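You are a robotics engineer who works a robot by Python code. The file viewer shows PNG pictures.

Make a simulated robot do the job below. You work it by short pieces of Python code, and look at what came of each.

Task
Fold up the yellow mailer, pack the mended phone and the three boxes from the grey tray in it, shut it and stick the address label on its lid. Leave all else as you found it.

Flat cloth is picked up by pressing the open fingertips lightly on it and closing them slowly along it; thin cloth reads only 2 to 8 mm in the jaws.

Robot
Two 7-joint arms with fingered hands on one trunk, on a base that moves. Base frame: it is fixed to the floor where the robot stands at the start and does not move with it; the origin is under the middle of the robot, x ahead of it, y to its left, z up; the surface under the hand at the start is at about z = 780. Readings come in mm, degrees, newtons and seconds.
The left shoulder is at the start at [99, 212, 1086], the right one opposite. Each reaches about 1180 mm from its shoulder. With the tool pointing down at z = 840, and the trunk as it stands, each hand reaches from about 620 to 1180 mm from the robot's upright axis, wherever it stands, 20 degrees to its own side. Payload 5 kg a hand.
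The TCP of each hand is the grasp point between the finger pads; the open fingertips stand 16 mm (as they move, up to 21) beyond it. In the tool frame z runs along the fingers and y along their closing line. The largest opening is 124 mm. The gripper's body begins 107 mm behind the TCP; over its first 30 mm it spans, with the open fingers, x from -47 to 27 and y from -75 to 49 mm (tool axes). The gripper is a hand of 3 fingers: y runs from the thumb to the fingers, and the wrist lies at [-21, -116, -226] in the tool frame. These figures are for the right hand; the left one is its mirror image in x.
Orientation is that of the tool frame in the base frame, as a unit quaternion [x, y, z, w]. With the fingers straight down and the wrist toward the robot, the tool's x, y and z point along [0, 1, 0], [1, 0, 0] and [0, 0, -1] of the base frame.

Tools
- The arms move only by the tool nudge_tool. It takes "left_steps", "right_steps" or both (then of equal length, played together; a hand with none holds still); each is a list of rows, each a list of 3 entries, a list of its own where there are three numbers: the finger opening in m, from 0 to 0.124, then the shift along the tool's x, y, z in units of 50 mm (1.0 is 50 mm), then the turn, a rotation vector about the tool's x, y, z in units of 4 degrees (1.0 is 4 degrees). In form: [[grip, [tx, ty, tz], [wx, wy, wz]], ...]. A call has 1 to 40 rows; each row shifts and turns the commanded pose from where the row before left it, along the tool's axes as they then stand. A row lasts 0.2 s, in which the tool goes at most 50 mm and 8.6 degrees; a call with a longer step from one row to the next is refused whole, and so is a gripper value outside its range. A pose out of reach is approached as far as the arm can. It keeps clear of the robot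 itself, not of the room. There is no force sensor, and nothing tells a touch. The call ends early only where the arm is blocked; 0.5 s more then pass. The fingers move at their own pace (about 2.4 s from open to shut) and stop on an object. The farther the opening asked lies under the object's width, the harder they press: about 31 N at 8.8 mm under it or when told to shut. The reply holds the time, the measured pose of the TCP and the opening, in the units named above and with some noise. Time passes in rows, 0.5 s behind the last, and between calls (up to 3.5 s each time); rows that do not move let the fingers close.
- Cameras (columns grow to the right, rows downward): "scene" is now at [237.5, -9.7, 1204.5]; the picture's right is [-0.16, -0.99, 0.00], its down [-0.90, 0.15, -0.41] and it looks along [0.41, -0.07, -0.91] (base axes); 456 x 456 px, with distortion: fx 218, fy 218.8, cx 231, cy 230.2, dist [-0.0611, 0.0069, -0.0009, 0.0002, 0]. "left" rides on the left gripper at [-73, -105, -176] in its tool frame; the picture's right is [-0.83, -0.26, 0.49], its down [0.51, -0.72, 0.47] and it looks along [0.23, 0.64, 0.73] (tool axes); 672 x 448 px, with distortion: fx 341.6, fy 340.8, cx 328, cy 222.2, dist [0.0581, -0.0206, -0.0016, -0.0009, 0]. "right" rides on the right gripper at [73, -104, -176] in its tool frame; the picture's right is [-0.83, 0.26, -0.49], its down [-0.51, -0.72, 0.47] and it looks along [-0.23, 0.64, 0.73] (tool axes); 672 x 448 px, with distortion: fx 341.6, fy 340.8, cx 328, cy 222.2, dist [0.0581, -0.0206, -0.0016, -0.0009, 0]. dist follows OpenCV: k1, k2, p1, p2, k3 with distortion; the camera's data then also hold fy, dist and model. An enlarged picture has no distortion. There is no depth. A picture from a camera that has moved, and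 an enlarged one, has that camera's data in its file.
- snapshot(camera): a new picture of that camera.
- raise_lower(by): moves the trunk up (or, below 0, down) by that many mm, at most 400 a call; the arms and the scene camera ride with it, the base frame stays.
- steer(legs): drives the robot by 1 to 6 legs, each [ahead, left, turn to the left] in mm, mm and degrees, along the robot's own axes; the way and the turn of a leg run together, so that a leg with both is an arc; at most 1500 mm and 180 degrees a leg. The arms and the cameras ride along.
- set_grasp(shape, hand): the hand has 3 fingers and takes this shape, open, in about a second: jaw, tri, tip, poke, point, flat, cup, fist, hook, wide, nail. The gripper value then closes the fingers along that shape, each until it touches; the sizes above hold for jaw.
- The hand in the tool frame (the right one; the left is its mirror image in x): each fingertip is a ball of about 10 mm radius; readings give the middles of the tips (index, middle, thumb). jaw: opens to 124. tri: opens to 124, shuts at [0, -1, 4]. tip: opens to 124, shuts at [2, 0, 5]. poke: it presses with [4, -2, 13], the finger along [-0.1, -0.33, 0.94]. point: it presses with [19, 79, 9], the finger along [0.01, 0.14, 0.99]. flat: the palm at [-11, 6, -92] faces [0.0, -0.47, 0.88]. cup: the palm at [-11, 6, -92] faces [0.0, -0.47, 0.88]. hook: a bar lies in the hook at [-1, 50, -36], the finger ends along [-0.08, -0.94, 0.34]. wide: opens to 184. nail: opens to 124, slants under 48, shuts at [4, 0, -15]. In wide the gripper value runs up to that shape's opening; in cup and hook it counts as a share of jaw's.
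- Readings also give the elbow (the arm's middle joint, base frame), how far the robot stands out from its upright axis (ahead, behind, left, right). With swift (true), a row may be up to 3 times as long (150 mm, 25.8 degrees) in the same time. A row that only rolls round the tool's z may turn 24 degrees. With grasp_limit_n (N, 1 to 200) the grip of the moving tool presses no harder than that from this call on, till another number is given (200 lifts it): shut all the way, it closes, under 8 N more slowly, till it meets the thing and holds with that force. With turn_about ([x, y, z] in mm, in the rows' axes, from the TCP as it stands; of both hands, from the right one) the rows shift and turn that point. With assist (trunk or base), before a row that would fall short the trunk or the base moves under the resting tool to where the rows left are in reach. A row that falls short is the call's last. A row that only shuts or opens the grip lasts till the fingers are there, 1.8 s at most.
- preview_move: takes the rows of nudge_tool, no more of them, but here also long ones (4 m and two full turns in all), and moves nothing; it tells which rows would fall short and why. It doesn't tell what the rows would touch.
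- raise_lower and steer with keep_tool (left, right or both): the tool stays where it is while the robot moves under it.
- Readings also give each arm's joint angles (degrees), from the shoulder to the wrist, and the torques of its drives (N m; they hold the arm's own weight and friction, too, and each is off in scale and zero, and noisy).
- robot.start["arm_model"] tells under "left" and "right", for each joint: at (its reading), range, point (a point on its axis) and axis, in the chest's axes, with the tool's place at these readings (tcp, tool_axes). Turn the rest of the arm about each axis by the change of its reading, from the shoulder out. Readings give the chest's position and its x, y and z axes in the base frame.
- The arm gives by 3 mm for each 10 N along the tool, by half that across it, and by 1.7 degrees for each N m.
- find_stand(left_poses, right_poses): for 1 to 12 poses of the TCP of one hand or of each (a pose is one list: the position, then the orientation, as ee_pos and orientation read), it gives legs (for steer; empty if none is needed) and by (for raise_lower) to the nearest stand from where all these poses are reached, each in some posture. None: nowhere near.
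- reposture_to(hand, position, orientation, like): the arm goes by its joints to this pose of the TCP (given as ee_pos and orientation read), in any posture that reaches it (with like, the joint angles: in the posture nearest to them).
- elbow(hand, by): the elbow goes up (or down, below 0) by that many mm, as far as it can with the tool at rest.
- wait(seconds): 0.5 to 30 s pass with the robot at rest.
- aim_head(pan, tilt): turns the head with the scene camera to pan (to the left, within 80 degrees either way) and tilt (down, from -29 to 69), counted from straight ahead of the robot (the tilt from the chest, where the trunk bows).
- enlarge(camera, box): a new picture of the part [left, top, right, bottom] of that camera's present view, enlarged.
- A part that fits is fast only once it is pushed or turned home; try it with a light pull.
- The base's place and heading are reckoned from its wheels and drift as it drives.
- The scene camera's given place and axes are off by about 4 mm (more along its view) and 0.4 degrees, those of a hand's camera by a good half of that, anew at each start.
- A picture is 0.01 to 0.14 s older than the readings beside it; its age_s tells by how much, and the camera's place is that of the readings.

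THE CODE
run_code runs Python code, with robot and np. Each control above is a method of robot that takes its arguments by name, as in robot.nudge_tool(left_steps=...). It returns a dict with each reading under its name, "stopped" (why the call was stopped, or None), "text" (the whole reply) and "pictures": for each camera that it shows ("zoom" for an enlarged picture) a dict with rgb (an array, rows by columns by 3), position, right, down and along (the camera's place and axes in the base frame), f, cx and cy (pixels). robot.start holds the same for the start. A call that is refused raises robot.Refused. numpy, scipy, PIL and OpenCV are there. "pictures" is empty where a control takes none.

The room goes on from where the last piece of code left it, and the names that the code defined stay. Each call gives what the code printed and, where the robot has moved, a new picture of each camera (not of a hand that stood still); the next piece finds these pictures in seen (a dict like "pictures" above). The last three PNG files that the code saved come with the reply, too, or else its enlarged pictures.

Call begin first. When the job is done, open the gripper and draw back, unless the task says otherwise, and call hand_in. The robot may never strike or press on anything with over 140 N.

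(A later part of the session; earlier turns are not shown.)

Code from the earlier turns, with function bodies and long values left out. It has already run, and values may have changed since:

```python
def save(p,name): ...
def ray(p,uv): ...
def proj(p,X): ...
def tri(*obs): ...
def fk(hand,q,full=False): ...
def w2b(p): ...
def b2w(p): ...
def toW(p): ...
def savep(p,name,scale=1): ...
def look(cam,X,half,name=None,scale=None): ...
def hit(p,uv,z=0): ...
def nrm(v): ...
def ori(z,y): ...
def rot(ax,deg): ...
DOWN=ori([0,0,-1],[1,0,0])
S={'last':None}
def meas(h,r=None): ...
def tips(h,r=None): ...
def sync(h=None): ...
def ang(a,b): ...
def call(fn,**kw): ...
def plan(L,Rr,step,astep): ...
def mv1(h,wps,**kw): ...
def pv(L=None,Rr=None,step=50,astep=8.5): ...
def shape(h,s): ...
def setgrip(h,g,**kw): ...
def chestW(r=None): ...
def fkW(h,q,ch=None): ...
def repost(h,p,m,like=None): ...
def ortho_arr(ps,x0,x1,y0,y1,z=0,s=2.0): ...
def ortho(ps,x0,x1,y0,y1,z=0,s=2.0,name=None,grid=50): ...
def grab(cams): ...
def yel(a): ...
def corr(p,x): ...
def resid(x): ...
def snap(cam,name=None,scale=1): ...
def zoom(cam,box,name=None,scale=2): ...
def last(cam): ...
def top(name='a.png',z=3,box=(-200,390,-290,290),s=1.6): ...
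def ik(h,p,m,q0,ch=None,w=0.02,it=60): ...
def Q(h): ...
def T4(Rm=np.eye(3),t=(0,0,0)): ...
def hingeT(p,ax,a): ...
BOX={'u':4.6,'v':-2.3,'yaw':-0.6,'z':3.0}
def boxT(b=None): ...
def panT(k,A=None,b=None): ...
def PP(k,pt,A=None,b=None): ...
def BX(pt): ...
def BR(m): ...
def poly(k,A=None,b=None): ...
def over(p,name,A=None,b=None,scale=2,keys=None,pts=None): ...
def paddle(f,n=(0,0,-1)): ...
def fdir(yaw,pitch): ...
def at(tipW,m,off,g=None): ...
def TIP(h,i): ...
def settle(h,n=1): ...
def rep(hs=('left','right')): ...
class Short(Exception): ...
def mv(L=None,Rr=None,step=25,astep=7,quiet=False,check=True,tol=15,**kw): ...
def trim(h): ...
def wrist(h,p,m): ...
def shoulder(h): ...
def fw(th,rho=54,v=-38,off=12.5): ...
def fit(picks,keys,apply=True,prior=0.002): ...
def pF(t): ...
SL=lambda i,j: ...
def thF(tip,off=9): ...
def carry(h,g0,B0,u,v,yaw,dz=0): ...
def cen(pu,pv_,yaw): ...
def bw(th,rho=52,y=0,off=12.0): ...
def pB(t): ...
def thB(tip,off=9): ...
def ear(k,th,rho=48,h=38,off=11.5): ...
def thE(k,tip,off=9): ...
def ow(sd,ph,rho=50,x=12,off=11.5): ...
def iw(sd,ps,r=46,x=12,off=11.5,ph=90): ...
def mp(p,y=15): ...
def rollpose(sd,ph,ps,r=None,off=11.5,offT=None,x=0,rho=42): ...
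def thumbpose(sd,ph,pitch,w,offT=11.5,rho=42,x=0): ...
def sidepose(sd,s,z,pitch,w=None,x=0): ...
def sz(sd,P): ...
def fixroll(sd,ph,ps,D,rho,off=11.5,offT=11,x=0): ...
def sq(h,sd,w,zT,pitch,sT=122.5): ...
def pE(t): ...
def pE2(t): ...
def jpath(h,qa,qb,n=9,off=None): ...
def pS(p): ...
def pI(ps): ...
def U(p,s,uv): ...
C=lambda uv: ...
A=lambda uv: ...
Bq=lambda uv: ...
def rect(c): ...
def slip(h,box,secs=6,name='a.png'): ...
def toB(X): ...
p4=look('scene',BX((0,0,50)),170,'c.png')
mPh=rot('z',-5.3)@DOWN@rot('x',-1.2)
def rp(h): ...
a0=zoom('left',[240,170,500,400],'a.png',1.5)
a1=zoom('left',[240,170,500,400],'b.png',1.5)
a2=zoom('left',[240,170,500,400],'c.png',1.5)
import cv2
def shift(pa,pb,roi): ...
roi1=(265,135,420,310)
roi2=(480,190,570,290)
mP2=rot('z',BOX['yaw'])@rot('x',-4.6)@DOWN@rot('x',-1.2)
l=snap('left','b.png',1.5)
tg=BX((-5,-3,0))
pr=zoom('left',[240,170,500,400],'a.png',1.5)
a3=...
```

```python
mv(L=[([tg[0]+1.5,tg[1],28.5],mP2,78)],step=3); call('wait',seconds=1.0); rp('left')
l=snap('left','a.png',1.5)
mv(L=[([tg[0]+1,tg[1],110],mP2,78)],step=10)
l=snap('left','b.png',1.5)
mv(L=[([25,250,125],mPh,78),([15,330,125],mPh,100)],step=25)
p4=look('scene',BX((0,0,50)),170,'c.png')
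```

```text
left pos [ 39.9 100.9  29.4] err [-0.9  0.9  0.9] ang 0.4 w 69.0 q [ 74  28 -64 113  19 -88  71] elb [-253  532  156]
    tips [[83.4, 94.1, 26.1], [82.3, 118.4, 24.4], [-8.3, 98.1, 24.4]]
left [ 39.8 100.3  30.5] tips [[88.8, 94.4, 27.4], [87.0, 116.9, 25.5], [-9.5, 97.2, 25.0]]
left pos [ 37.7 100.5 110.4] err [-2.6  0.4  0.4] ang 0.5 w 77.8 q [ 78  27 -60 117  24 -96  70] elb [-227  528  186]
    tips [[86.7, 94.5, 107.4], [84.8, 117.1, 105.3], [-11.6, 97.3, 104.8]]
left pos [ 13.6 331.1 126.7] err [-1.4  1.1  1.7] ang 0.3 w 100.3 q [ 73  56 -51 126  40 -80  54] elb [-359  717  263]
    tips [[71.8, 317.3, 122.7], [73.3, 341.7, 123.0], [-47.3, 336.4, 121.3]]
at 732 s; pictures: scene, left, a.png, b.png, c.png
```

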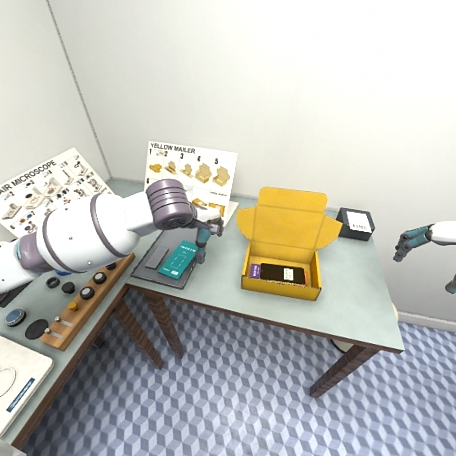

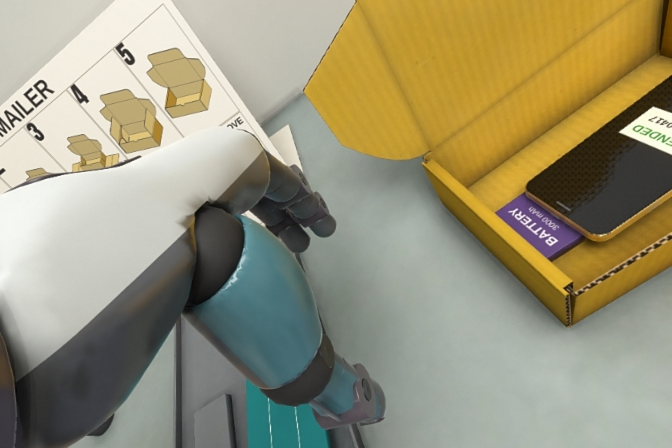

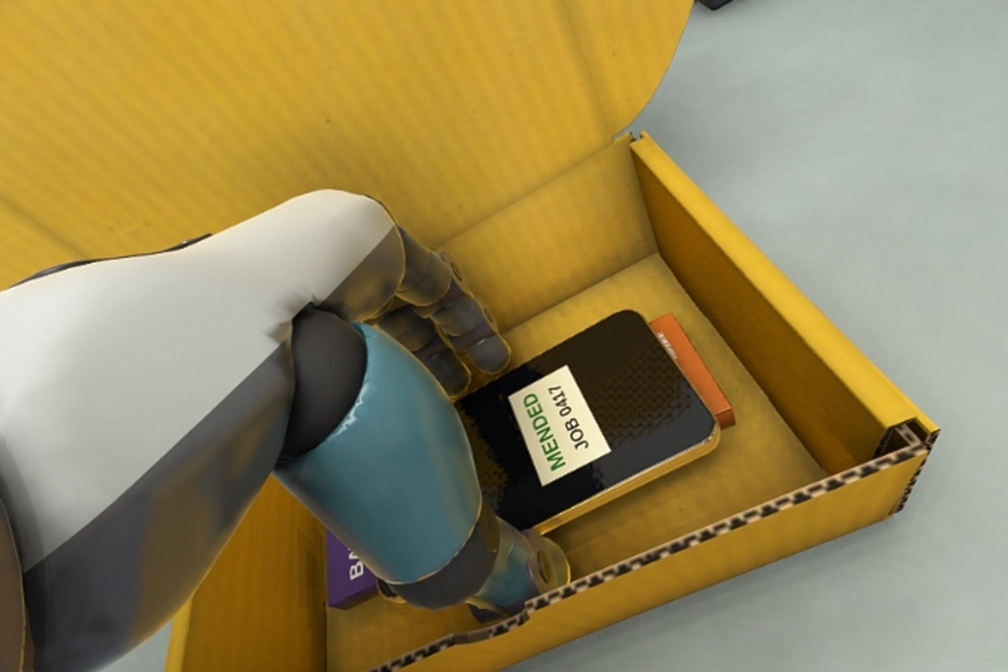

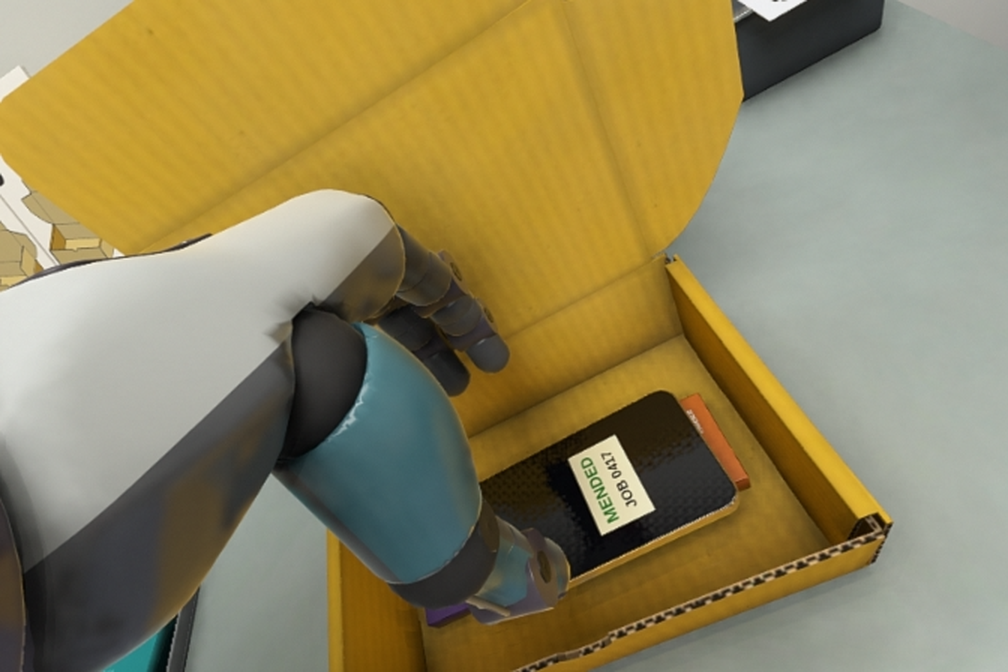

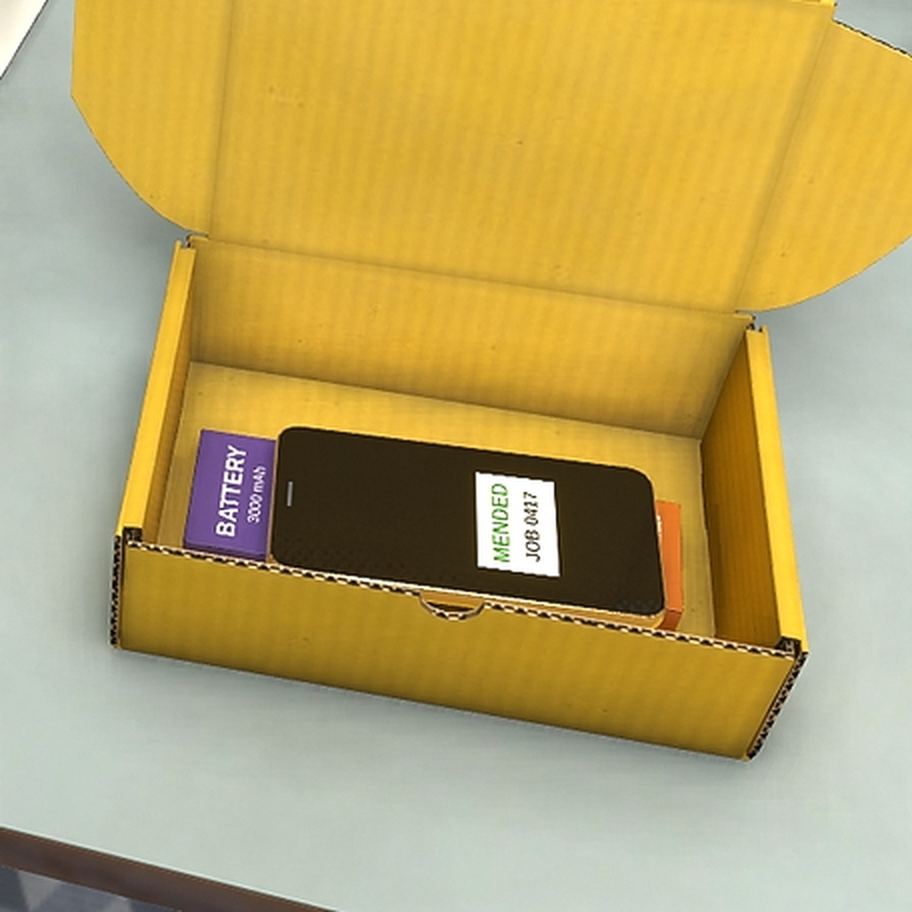

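```python
s=look('scene',[20,455,15],130,'a.png')
mPr=rot('z',-98)@DOWN
mv(L=[([20,451,100],mPr,105)],step=25)
trim('left')
l=snap('left','b.png',1.5)
ortho([s],-100,140,360,560,z=19.5,s=4,name='c.png',grid=20)
```

```text
left pos [ 17.4 450.7 100.7] err [-2.6 -0.3  0.7] ang 0.3 w 105.4 q [ 79  60 -52  94 107 -82 -72] elb [-354  735  302]
    tips [[0.5, 390.5, 95.8], [25.3, 387.2, 96.6], [26.1, 514.4, 97.1]]
left pos [ 20.  451.2 101.7] err [0.  0.2 1.7] ang 0.4 w 105.4 q [ 80  59 -52  93 107 -83 -72] elb [-354  729  298]
    tips [[2.8, 391.1, 96.6], [27.6, 387.7, 97.3], [29.1, 514.9, 98.4]]
at 736 s; pictures: scene, left, a.png, b.png, c.png
```

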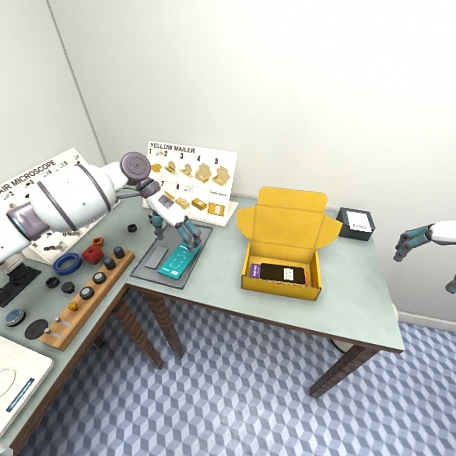

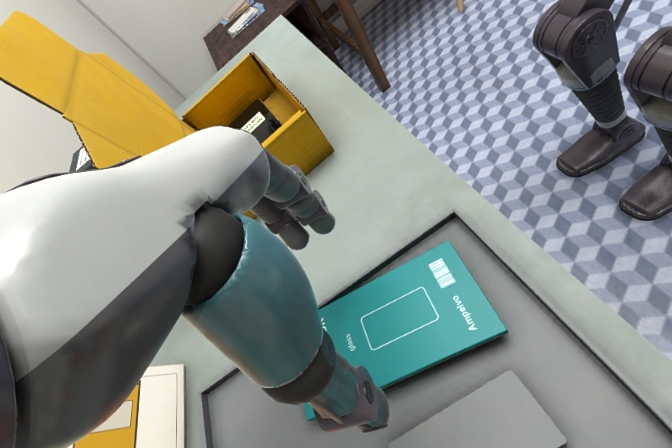

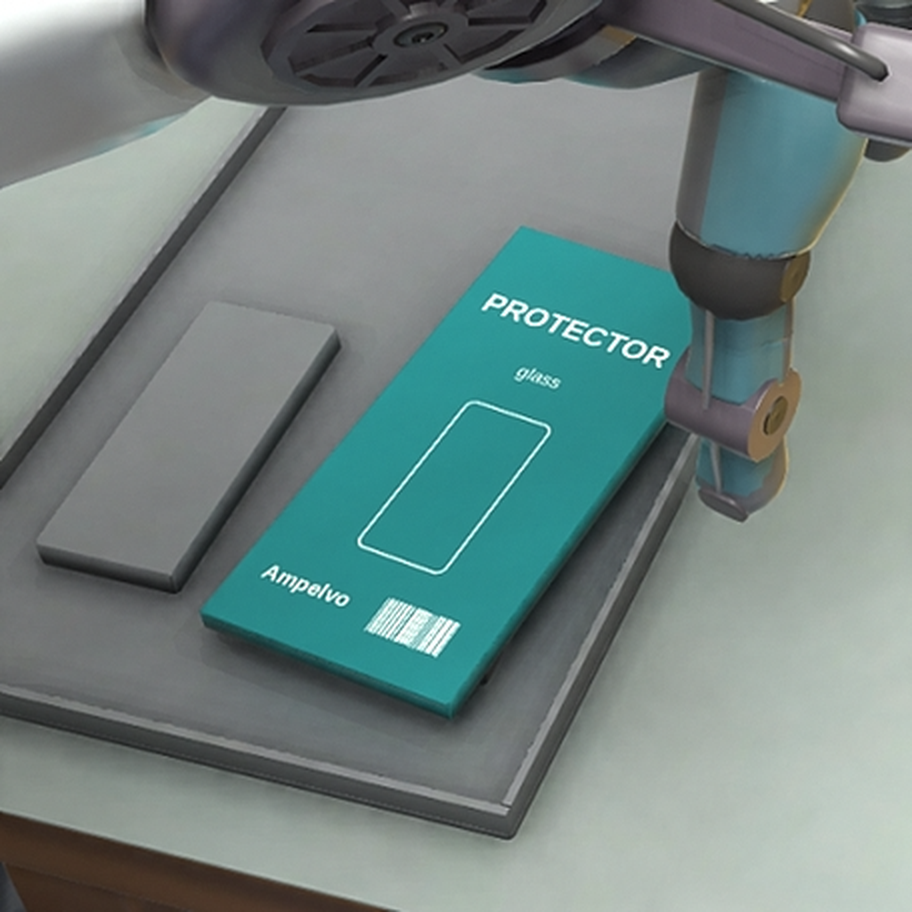

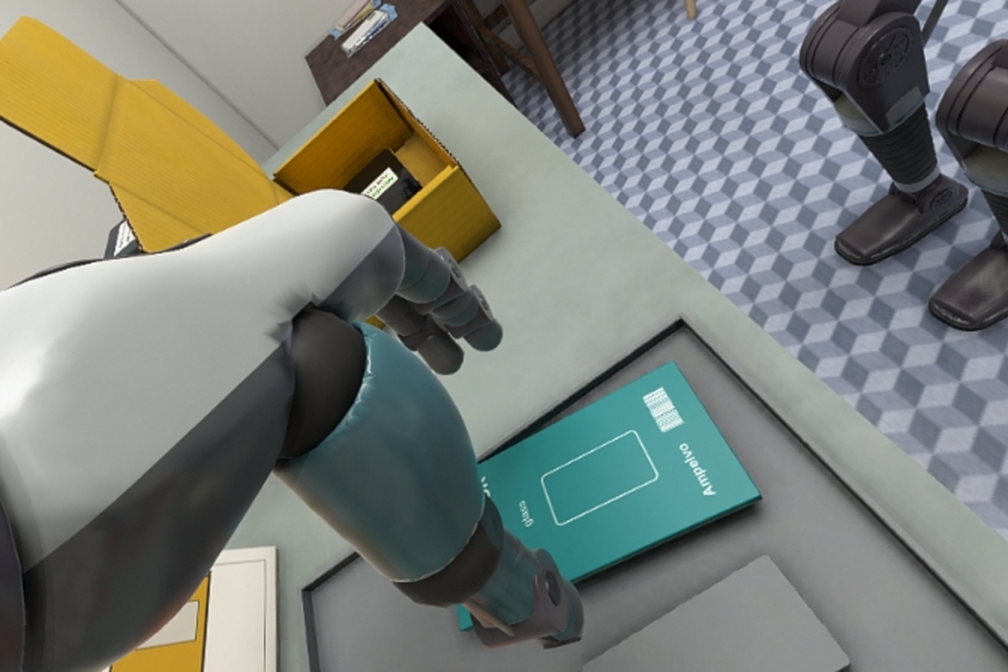

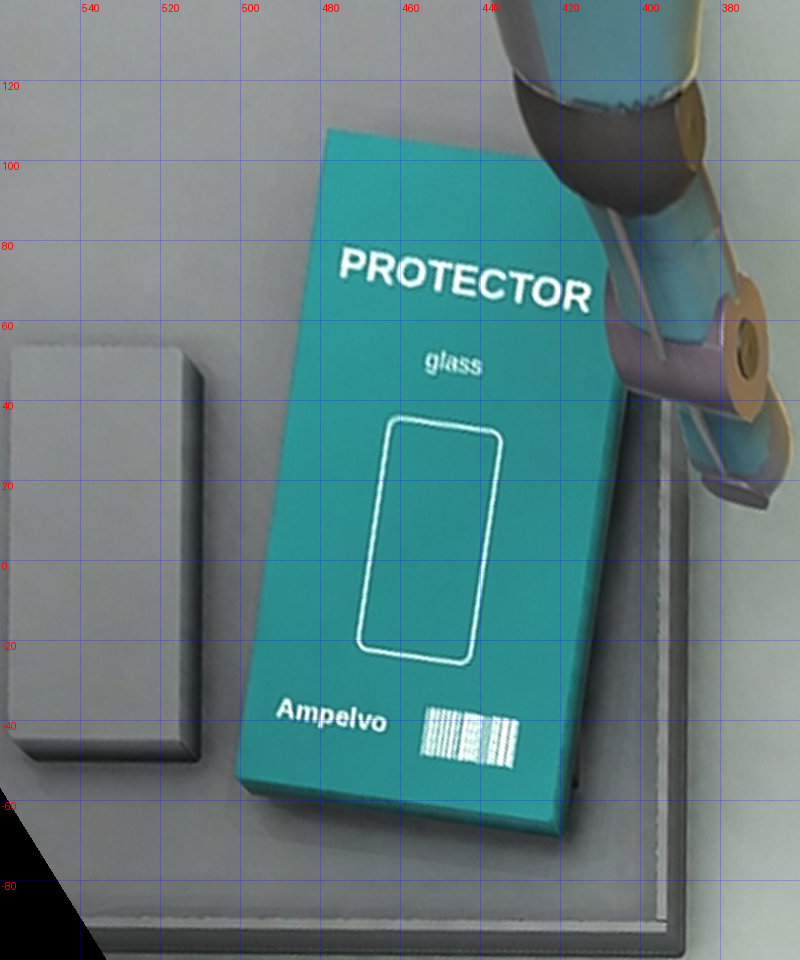

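```python
e=np.array([np.sin(np.radians(8)),np.cos(np.radians(8)),0]); a_=np.array([e[1],-e[0],0])
C0=np.array([21.6,450,0]); G=C0-8*a_+7.5*e
mPr=rot('z',-98)@DOWN@rot('x',-0.8)
mv(L=[([G[0],G[1]-2,50],mPr,94)],step=15)
trim('left')
mv(L=[([G[0],G[1]-2,28],mPr,94)],step=6)
l=zoom('left',[240,170,560,440],'a.png',1.5)
s=look('scene',[20,455,15],110,'b.png')
```

```text
left pos [ 14.3 457.7  50.7] err [-0.4  1.1  0.7] ang 0.6 w 92.5 q [ 76  59 -52  91 106 -80 -76] elb [-361  733  281]
    tips [[-2.2, 405.7, 44.1], [21.0, 402.1, 45.5], [21.4, 508.7, 44.9]]
left pos [ 15.1 456.   49.2] err [ 0.4 -0.5 -0.8] ang 0.8 w 93.0 q [ 75  59 -52  91 106 -80 -76] elb [-359  728  281]
    tips [[-0.9, 401.2, 45.7], [23.1, 397.6, 45.2], [22.7, 514.2, 44.9]]
left pos [ 15.4 456.6  27. ] err [ 0.7  0.1 -1. ] ang 0.6 w 93.0 q [ 75  58 -53  90 106 -78 -77] elb [-363  729  277]
    tips [[-0.7, 401.8, 23.3], [23.3, 398.1, 22.8], [23.0, 514.8, 23.1]]
at 739 s; pictures: scene, left, a.png, b.png
```

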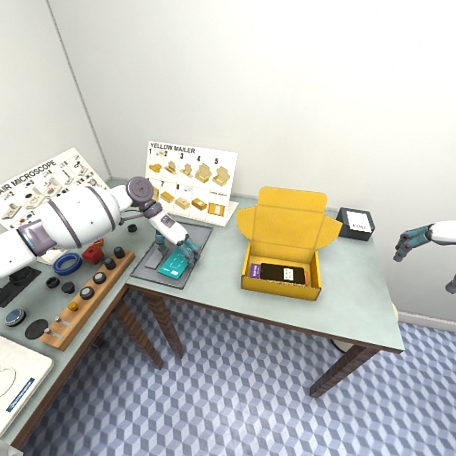

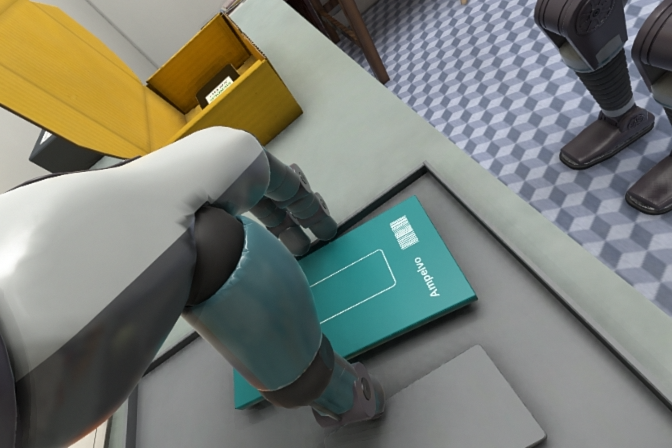

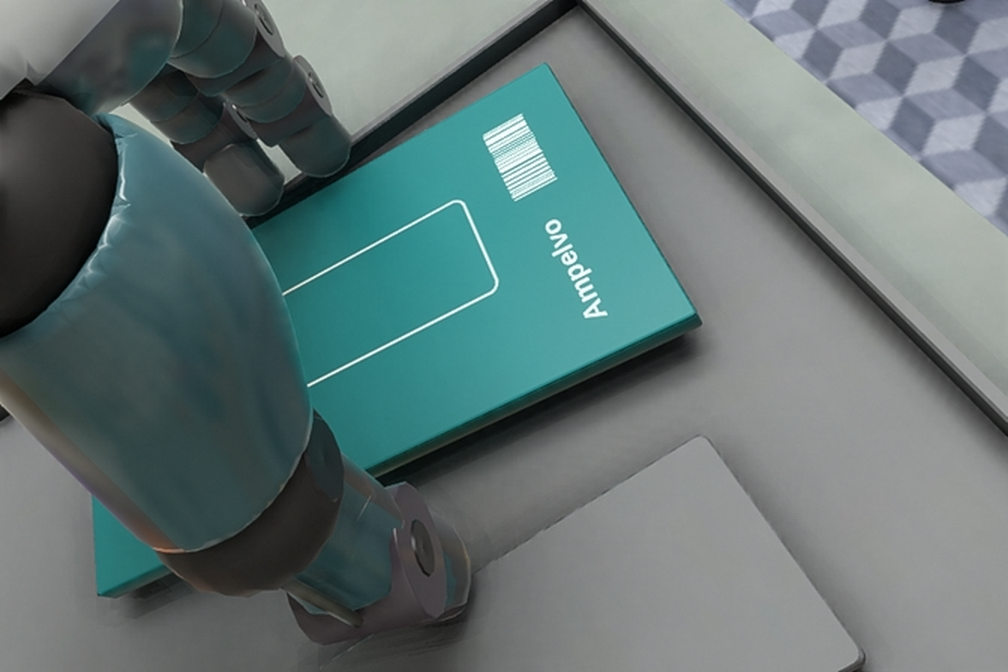

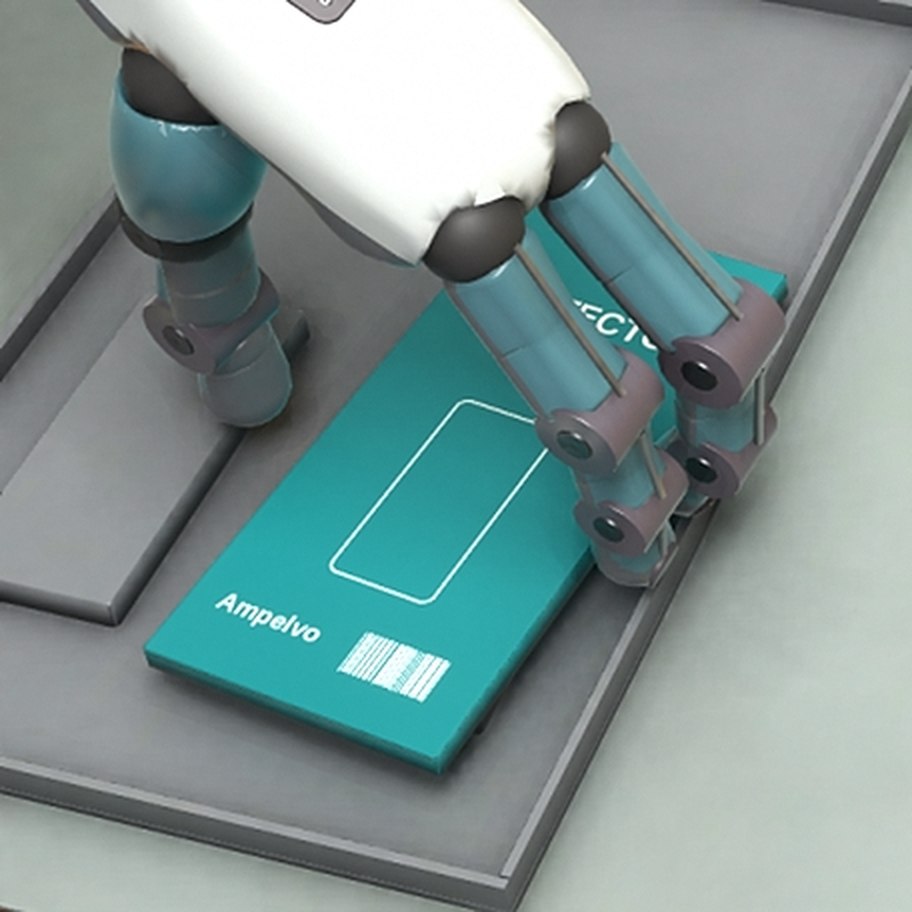

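```python
mv(L=[([G[0],G[1]-0.5,28],mPr,86)],step=6,grasp_limit_n=10); call('wait',seconds=0.6); rp('left')
mv(L=[([G[0],G[1],26.5],mPr,79)],step=6); call('wait',seconds=0.8); rp('left')
l=zoom('left',[240,170,560,440],'a.png',1.5)
s=look('scene',[20,455,15],110,'b.png')
ortho([s],-100,140,360,560,z=19.5,s=4,name='c.png',grid=20)
```

```text
left pos [ 15.  456.8  28.1] err [ 0.3 -1.3  0.1] ang 0.6 w 82.7 q [ 74  58 -53  90 106 -78 -77] elb [-363  729  277]
    tips [[-0.7, 409.5, 22.9], [23.9, 404.5, 24.2], [19.5, 503.2, 23.5]]
left [ 15.  456.5  28.1] tips [[-0.9, 403.7, 24.8], [23.4, 403.1, 24.2], [22.0, 509.6, 23.1]]
left pos [ 16.1 459.4  26. ] err [ 1.4  0.9 -0.5] ang 0.6 w 77.9 q [ 74  58 -53  90 106 -78 -78] elb [-363  729  277]
    tips [[0.8, 413.1, 22.0], [24.5, 408.8, 21.7], [22.1, 506.7, 21.5]]
left [ 16.  459.3  26.1] tips [[0.8, 411.9, 22.3], [24.4, 408.7, 21.8], [23.3, 509.4, 21.5]]
at 742 s; pictures: scene, left, a.png, b.png, c.png
```

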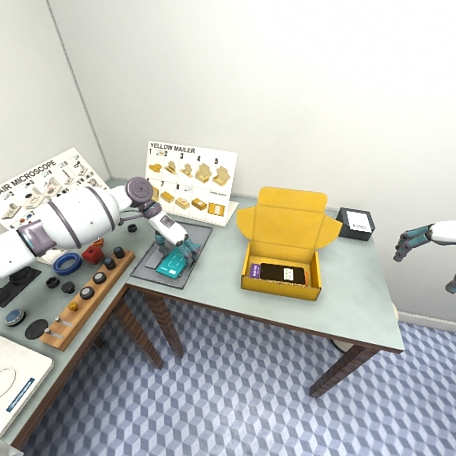

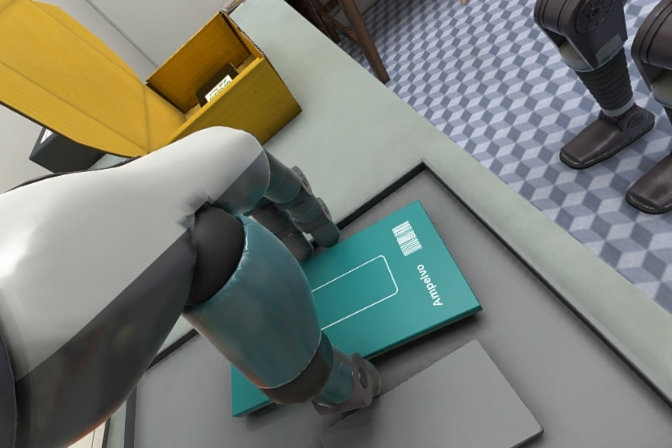

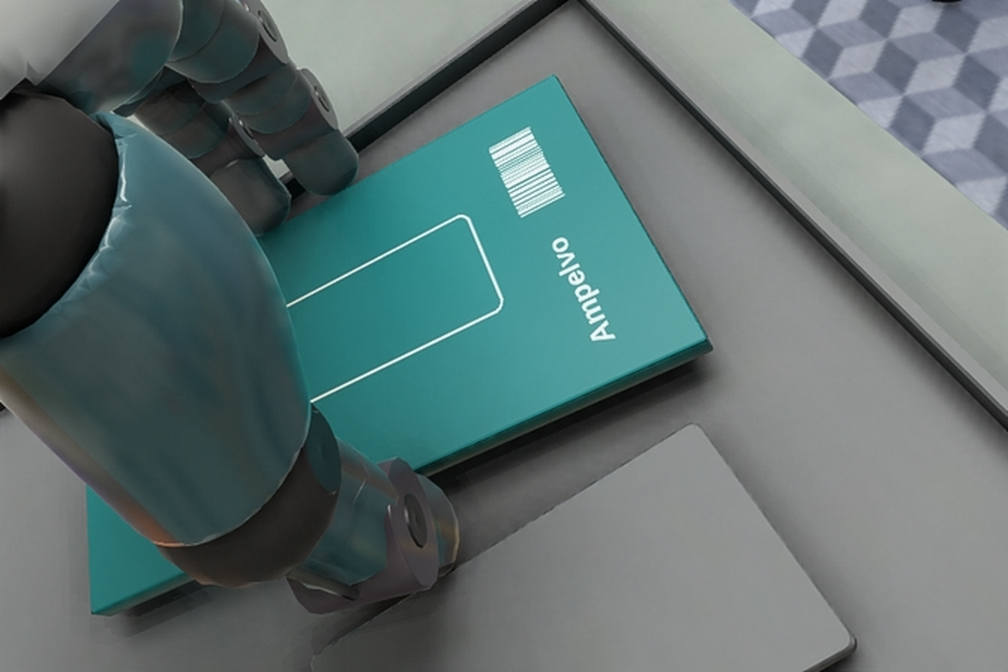

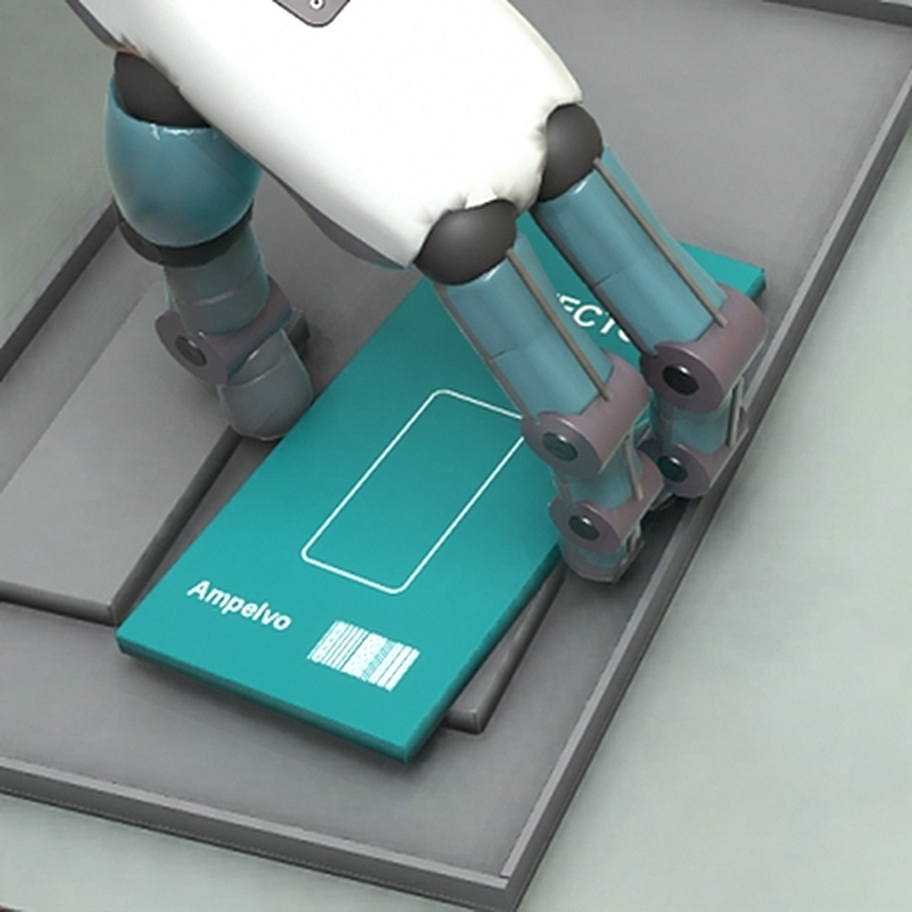

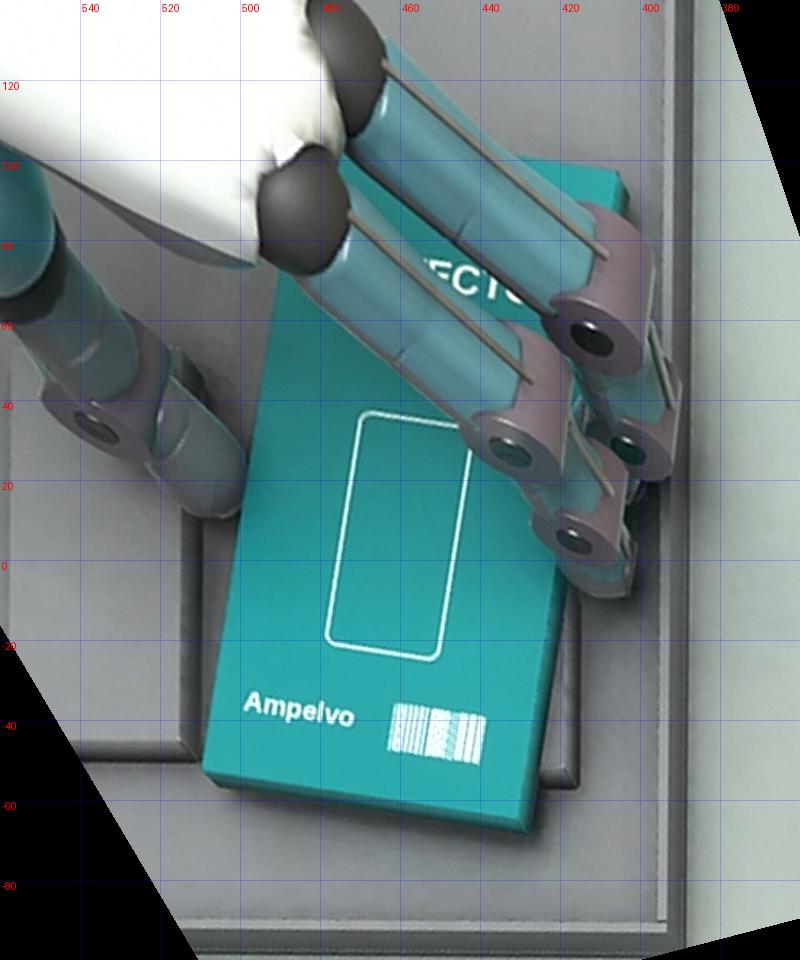

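```python
mv(L=[([G[0],G[1]-1,26.5],mPr,82.5)],step=6); call('wait',seconds=0.6); rp('left')
mv(L=[([G[0],G[1]-1,21],mPr,82.5)],step=2)
mv(L=[(None,None,70)],grasp_limit_n=10); call('wait',seconds=1.0); rp('left'); print(S['last']['left_grip_width'])
a0=zoom('left',[240,170,560,440],'a.png',1.5)
mv(L=[([G[0],G[1]-1,33],mPr,70)],step=3)
a1=zoom('left',[240,170,560,440],'b.png',1.5)
call('wait',seconds=5); rp('left')
a2=zoom('left',[240,170,560,440],'a.png',1.5)
roi=(280,80,430,260)
print(shift(a0,a1,roi),shift(a1,a2,roi))
s=look('scene',[20,455,15],110,'c.png')
```

```text
left pos [ 15.5 458.6  26.8] err [0.8 1.1 0.3] ang 0.6 w 82.8 q [ 74  58 -53  90 106 -78 -77] elb [-363  729  277]
    tips [[-1.0, 409.1, 22.9], [23.4, 406.3, 22.3], [22.6, 509.7, 21.8]]
left [ 15.5 458.6  26.8] tips [[-1.0, 409.1, 23.0], [23.4, 406.3, 22.4], [22.6, 509.6, 21.7]]
left pos [ 14.6 457.8  21.9] err [-0.2  0.2  0.9] ang 0.6 w 82.5 q [ 74  58 -53  90 106 -78 -78] elb [-360  726  276]
    tips [[-1.9, 408.2, 18.1], [22.4, 405.4, 17.5], [21.6, 508.8, 16.8]]
left pos [ 15.4 457.3  20.3] err [ 0.7 -0.3 -0.7] ang 0.6 w 78.0 q [ 74  58 -53  90 106 -78 -78] elb [-364  725  274]
    tips [[0.6, 412.0, 15.9], [24.5, 407.6, 16.1], [21.6, 507.0, 15.4]]
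left [ 15.6 457.2  20.3] tips [[0.8, 412.0, 15.9], [24.7, 409.0, 16.6], [21.5, 504.7, 15.8]]
76.0
left pos [ 15.6 456.8  32. ] err [ 0.9 -0.7 -1. ] ang 0.6 w 76.0 q [ 75  58 -53  90 106 -78 -77] elb [-362  727  279]
    tips [[0.8, 411.6, 27.6], [24.7, 408.6, 28.3], [21.5, 504.3, 27.5]]
left [ 15.5 456.8  31.8] tips [[0.7, 411.5, 27.5], [24.6, 408.5, 28.2], [21.4, 504.2, 27.2]]
[0.27 0.34] [0.01 0.02]
at 752 s; pictures: scene, left, b.png, a.png, c.png
```

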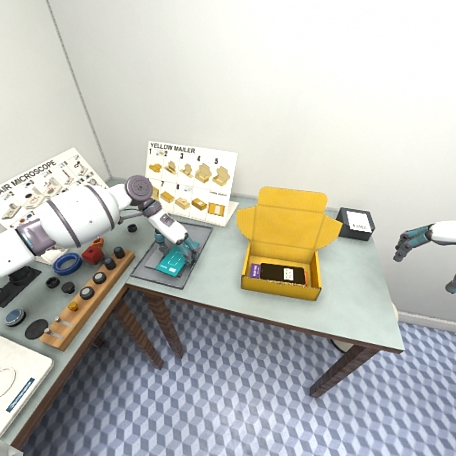

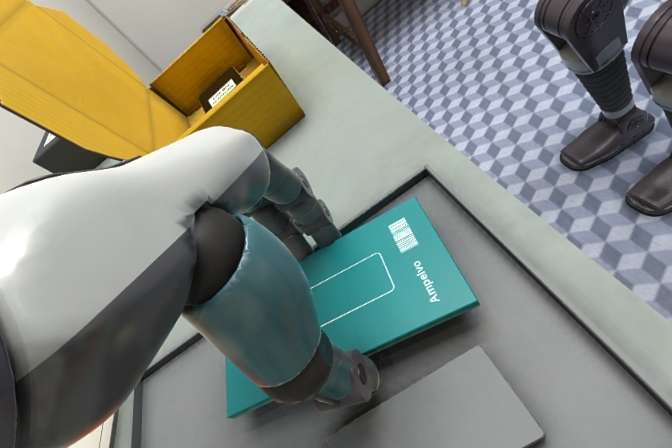

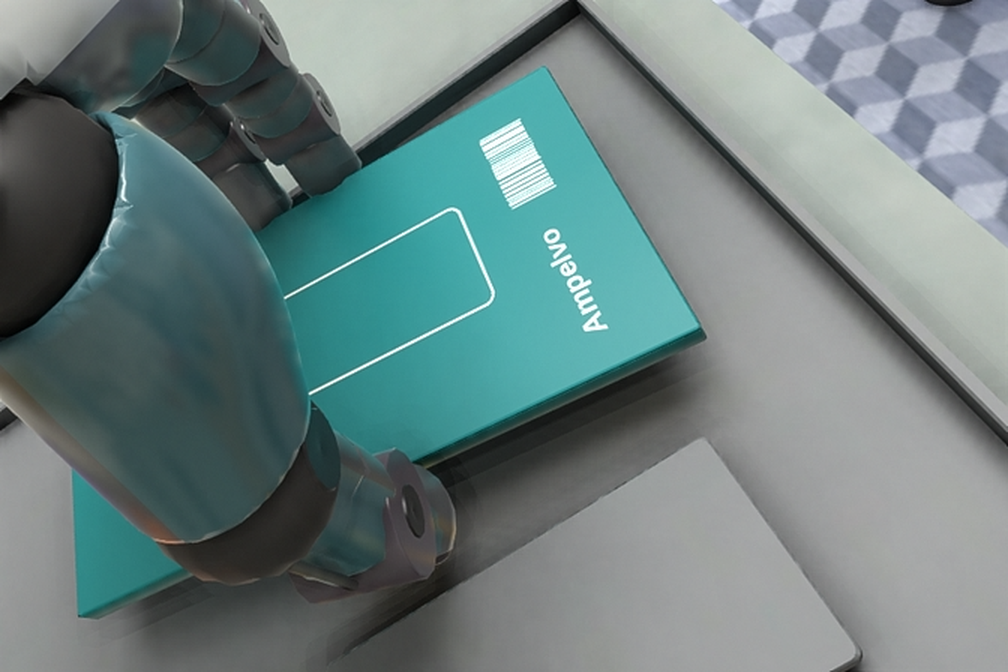

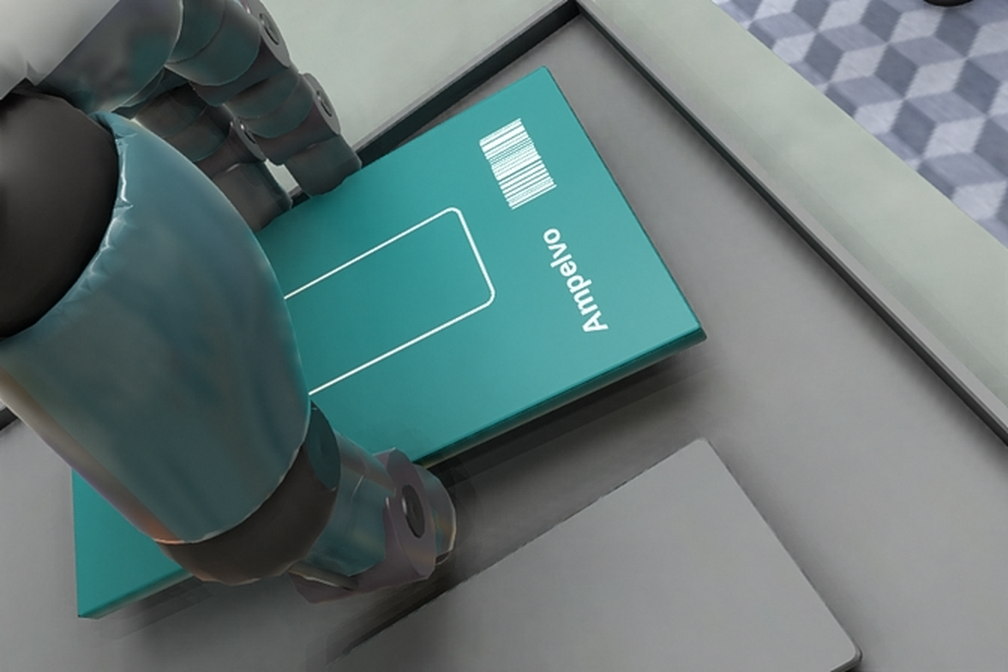

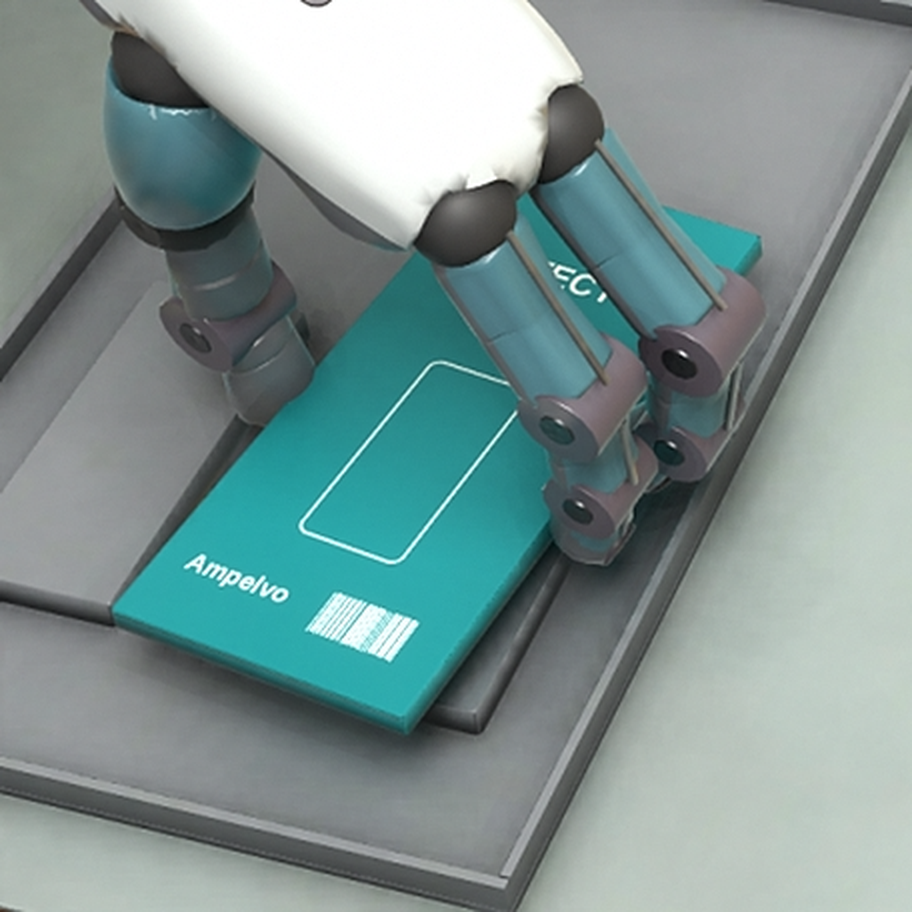

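```python
mP3=rot('z',BOX['yaw'])@DOWN@rot('x',-0.8)
tg=BX((-4,-13,0))
mv(L=[([15,440,45],mPr,70),([12,345,48],rot('z',-45)@DOWN@rot('x',-0.8),70),([15,330,55],mP3,70),([20,320,95],mP3,70),([tg[0],tg[1],95],mP3,70)],step=15,astep=5)
a3=zoom('left',[240,170,560,440],'a.png',1.5)
print(shift(a2,a3,roi))
l=snap('left','b.png',1.5)
s=look('scene',BX((0,0,50)),170,'c.png')
```

```text
left pos [44.8 91.5 95.7] err [4.1 1.4 0.7] ang 0.6 w 76.6 q [  78   24  -60  113   22 -100   67] elb [-221  497  175]
    tips [[91.3, 85.6, 90.6], [91.1, 110.2, 91.9], [-2.6, 88.9, 91.5]]
[-0.81  2.83]
at 761 s; pictures: scene, left, a.png, b.png, c.png
```

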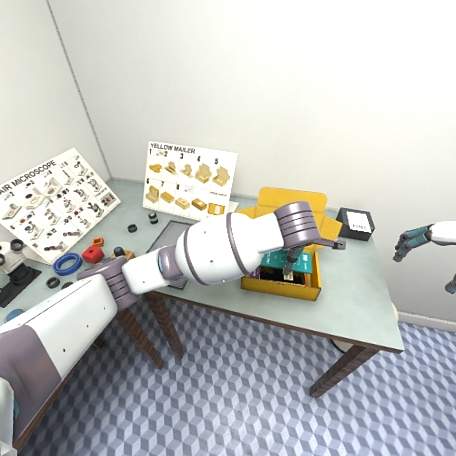

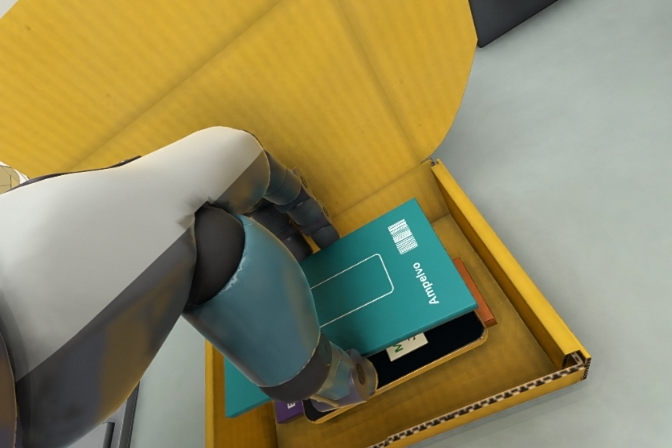

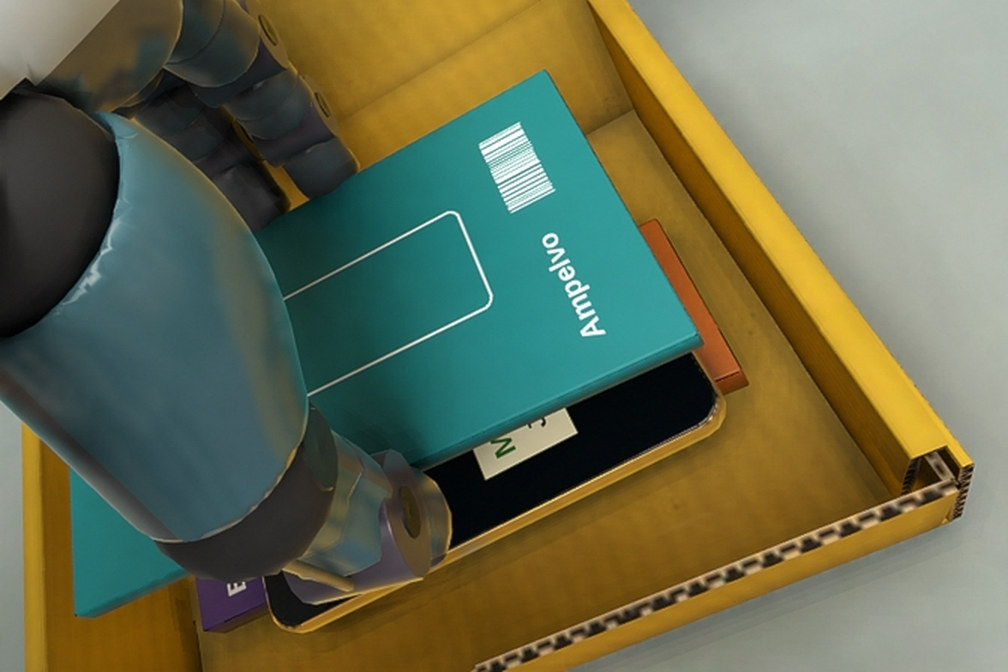

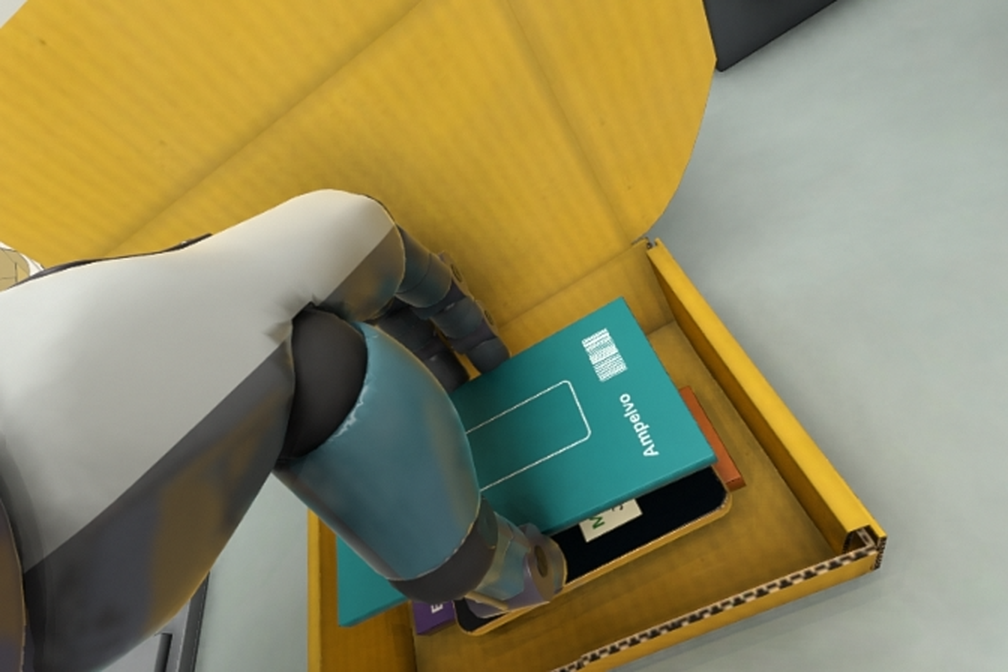

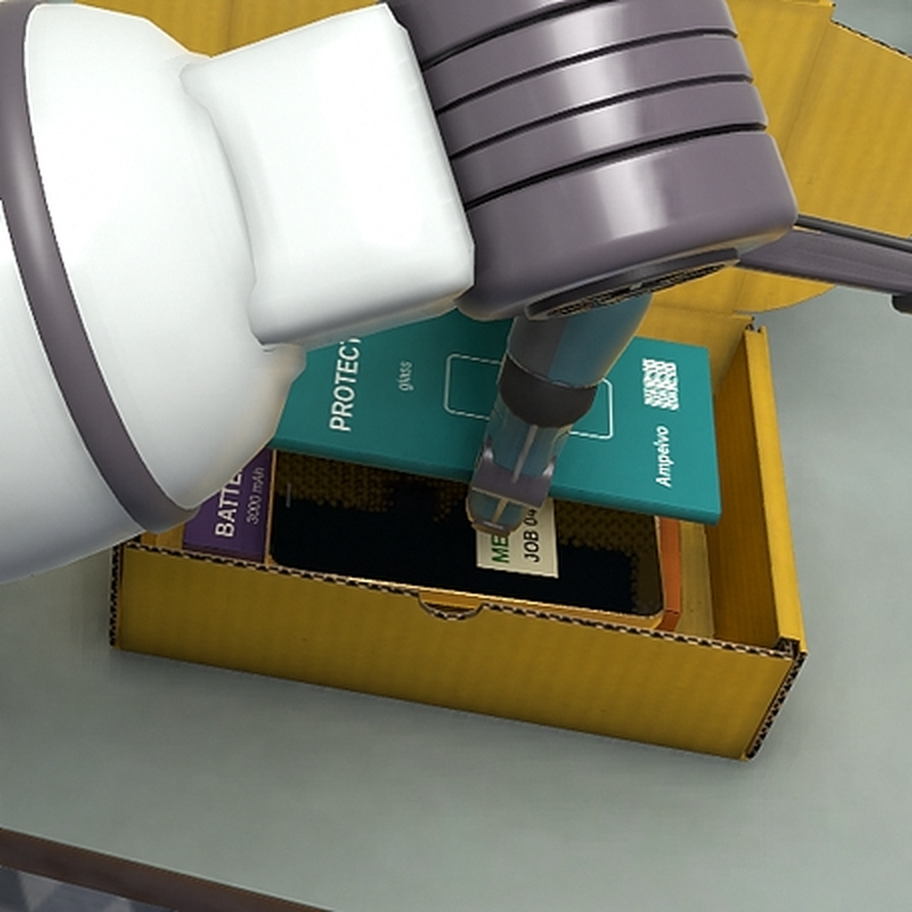

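```python
tg=BX((-4,-13,0))
trim('left')
mv(L=[([tg[0],tg[1],42],mP3,70)],step=10)
pr=zoom('left',[240,170,560,440],'a.png',1.5)
for z in [38,35.5,33.5,32]:
    mv(L=[([tg[0],tg[1],z],mP3,70)],step=3)
    a3=zoom('left',[240,170,560,440],'a.png',1.5)
    d1=shift(pr,a3,roi); print(z,d1)
    if np.abs(d1).max()>3: break
l=snap('left','b.png',1.5)
```

```text
left pos [40.4 89.3 94.6] err [-0.3 -0.7 -0.4] ang 0.2 w 74.4 q [ 78  24 -61 114  22 -99  67] elb [-220  502  176]
    tips [[86.9, 83.1, 90.0], [86.9, 107.8, 91.2], [-6.9, 87.1, 89.9]]
left pos [41.  90.6 42.5] err [0.2 0.5 0.5] ang 0.2 w 74.4 q [ 75  24 -64 111  18 -95  68] elb [-240  507  156]
    tips [[87.4, 84.3, 37.9], [87.5, 108.9, 39.1], [-6.4, 88.4, 37.8]]
left pos [41.5 90.3 39.6] err [0.7 0.3 1.6] ang 0.2 w 74.5 q [ 75  24 -64 111  18 -94  68] elb [-236  504  157]
    tips [[88.0, 84.1, 35.0], [88.0, 108.7, 36.2], [-6.5, 87.7, 34.9]]
38 [ 0.12 -0.31]
left pos [40.2 88.8 36.8] err [-0.5 -1.3  1.3] ang 0.1 w 74.8 q [ 74  24 -64 111  18 -94  68] elb [-240  503  155]
    tips [[87.7, 83.5, 32.4], [86.7, 107.2, 33.4], [-7.6, 85.6, 32.2]]
35.5 [ 0.75 -2.54]
left pos [39.6 89.5 35.7] err [-1.2 -0.6  2.2] ang 0.2 w 75.5 q [ 74  24 -64 111  18 -94  68] elb [-241  505  154]
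    tips [[86.7, 84.4, 31.1], [86.1, 107.9, 32.3], [-8.4, 86.7, 31.6]]
33.5 [ 0.08 -2.08]
left pos [39.6 89.4 35.5] err [-1.1 -0.7  3.5] ang 0.2 w 75.7 q [ 74  24 -64 111  18 -94  68] elb [-241  505  154]
    tips [[86.7, 84.4, 30.9], [86.1, 107.9, 32.2], [-8.3, 86.6, 31.4]]
32 [-0.23 -2.07]
at 766 s; pictures: scene, left, a.png, b.png
```

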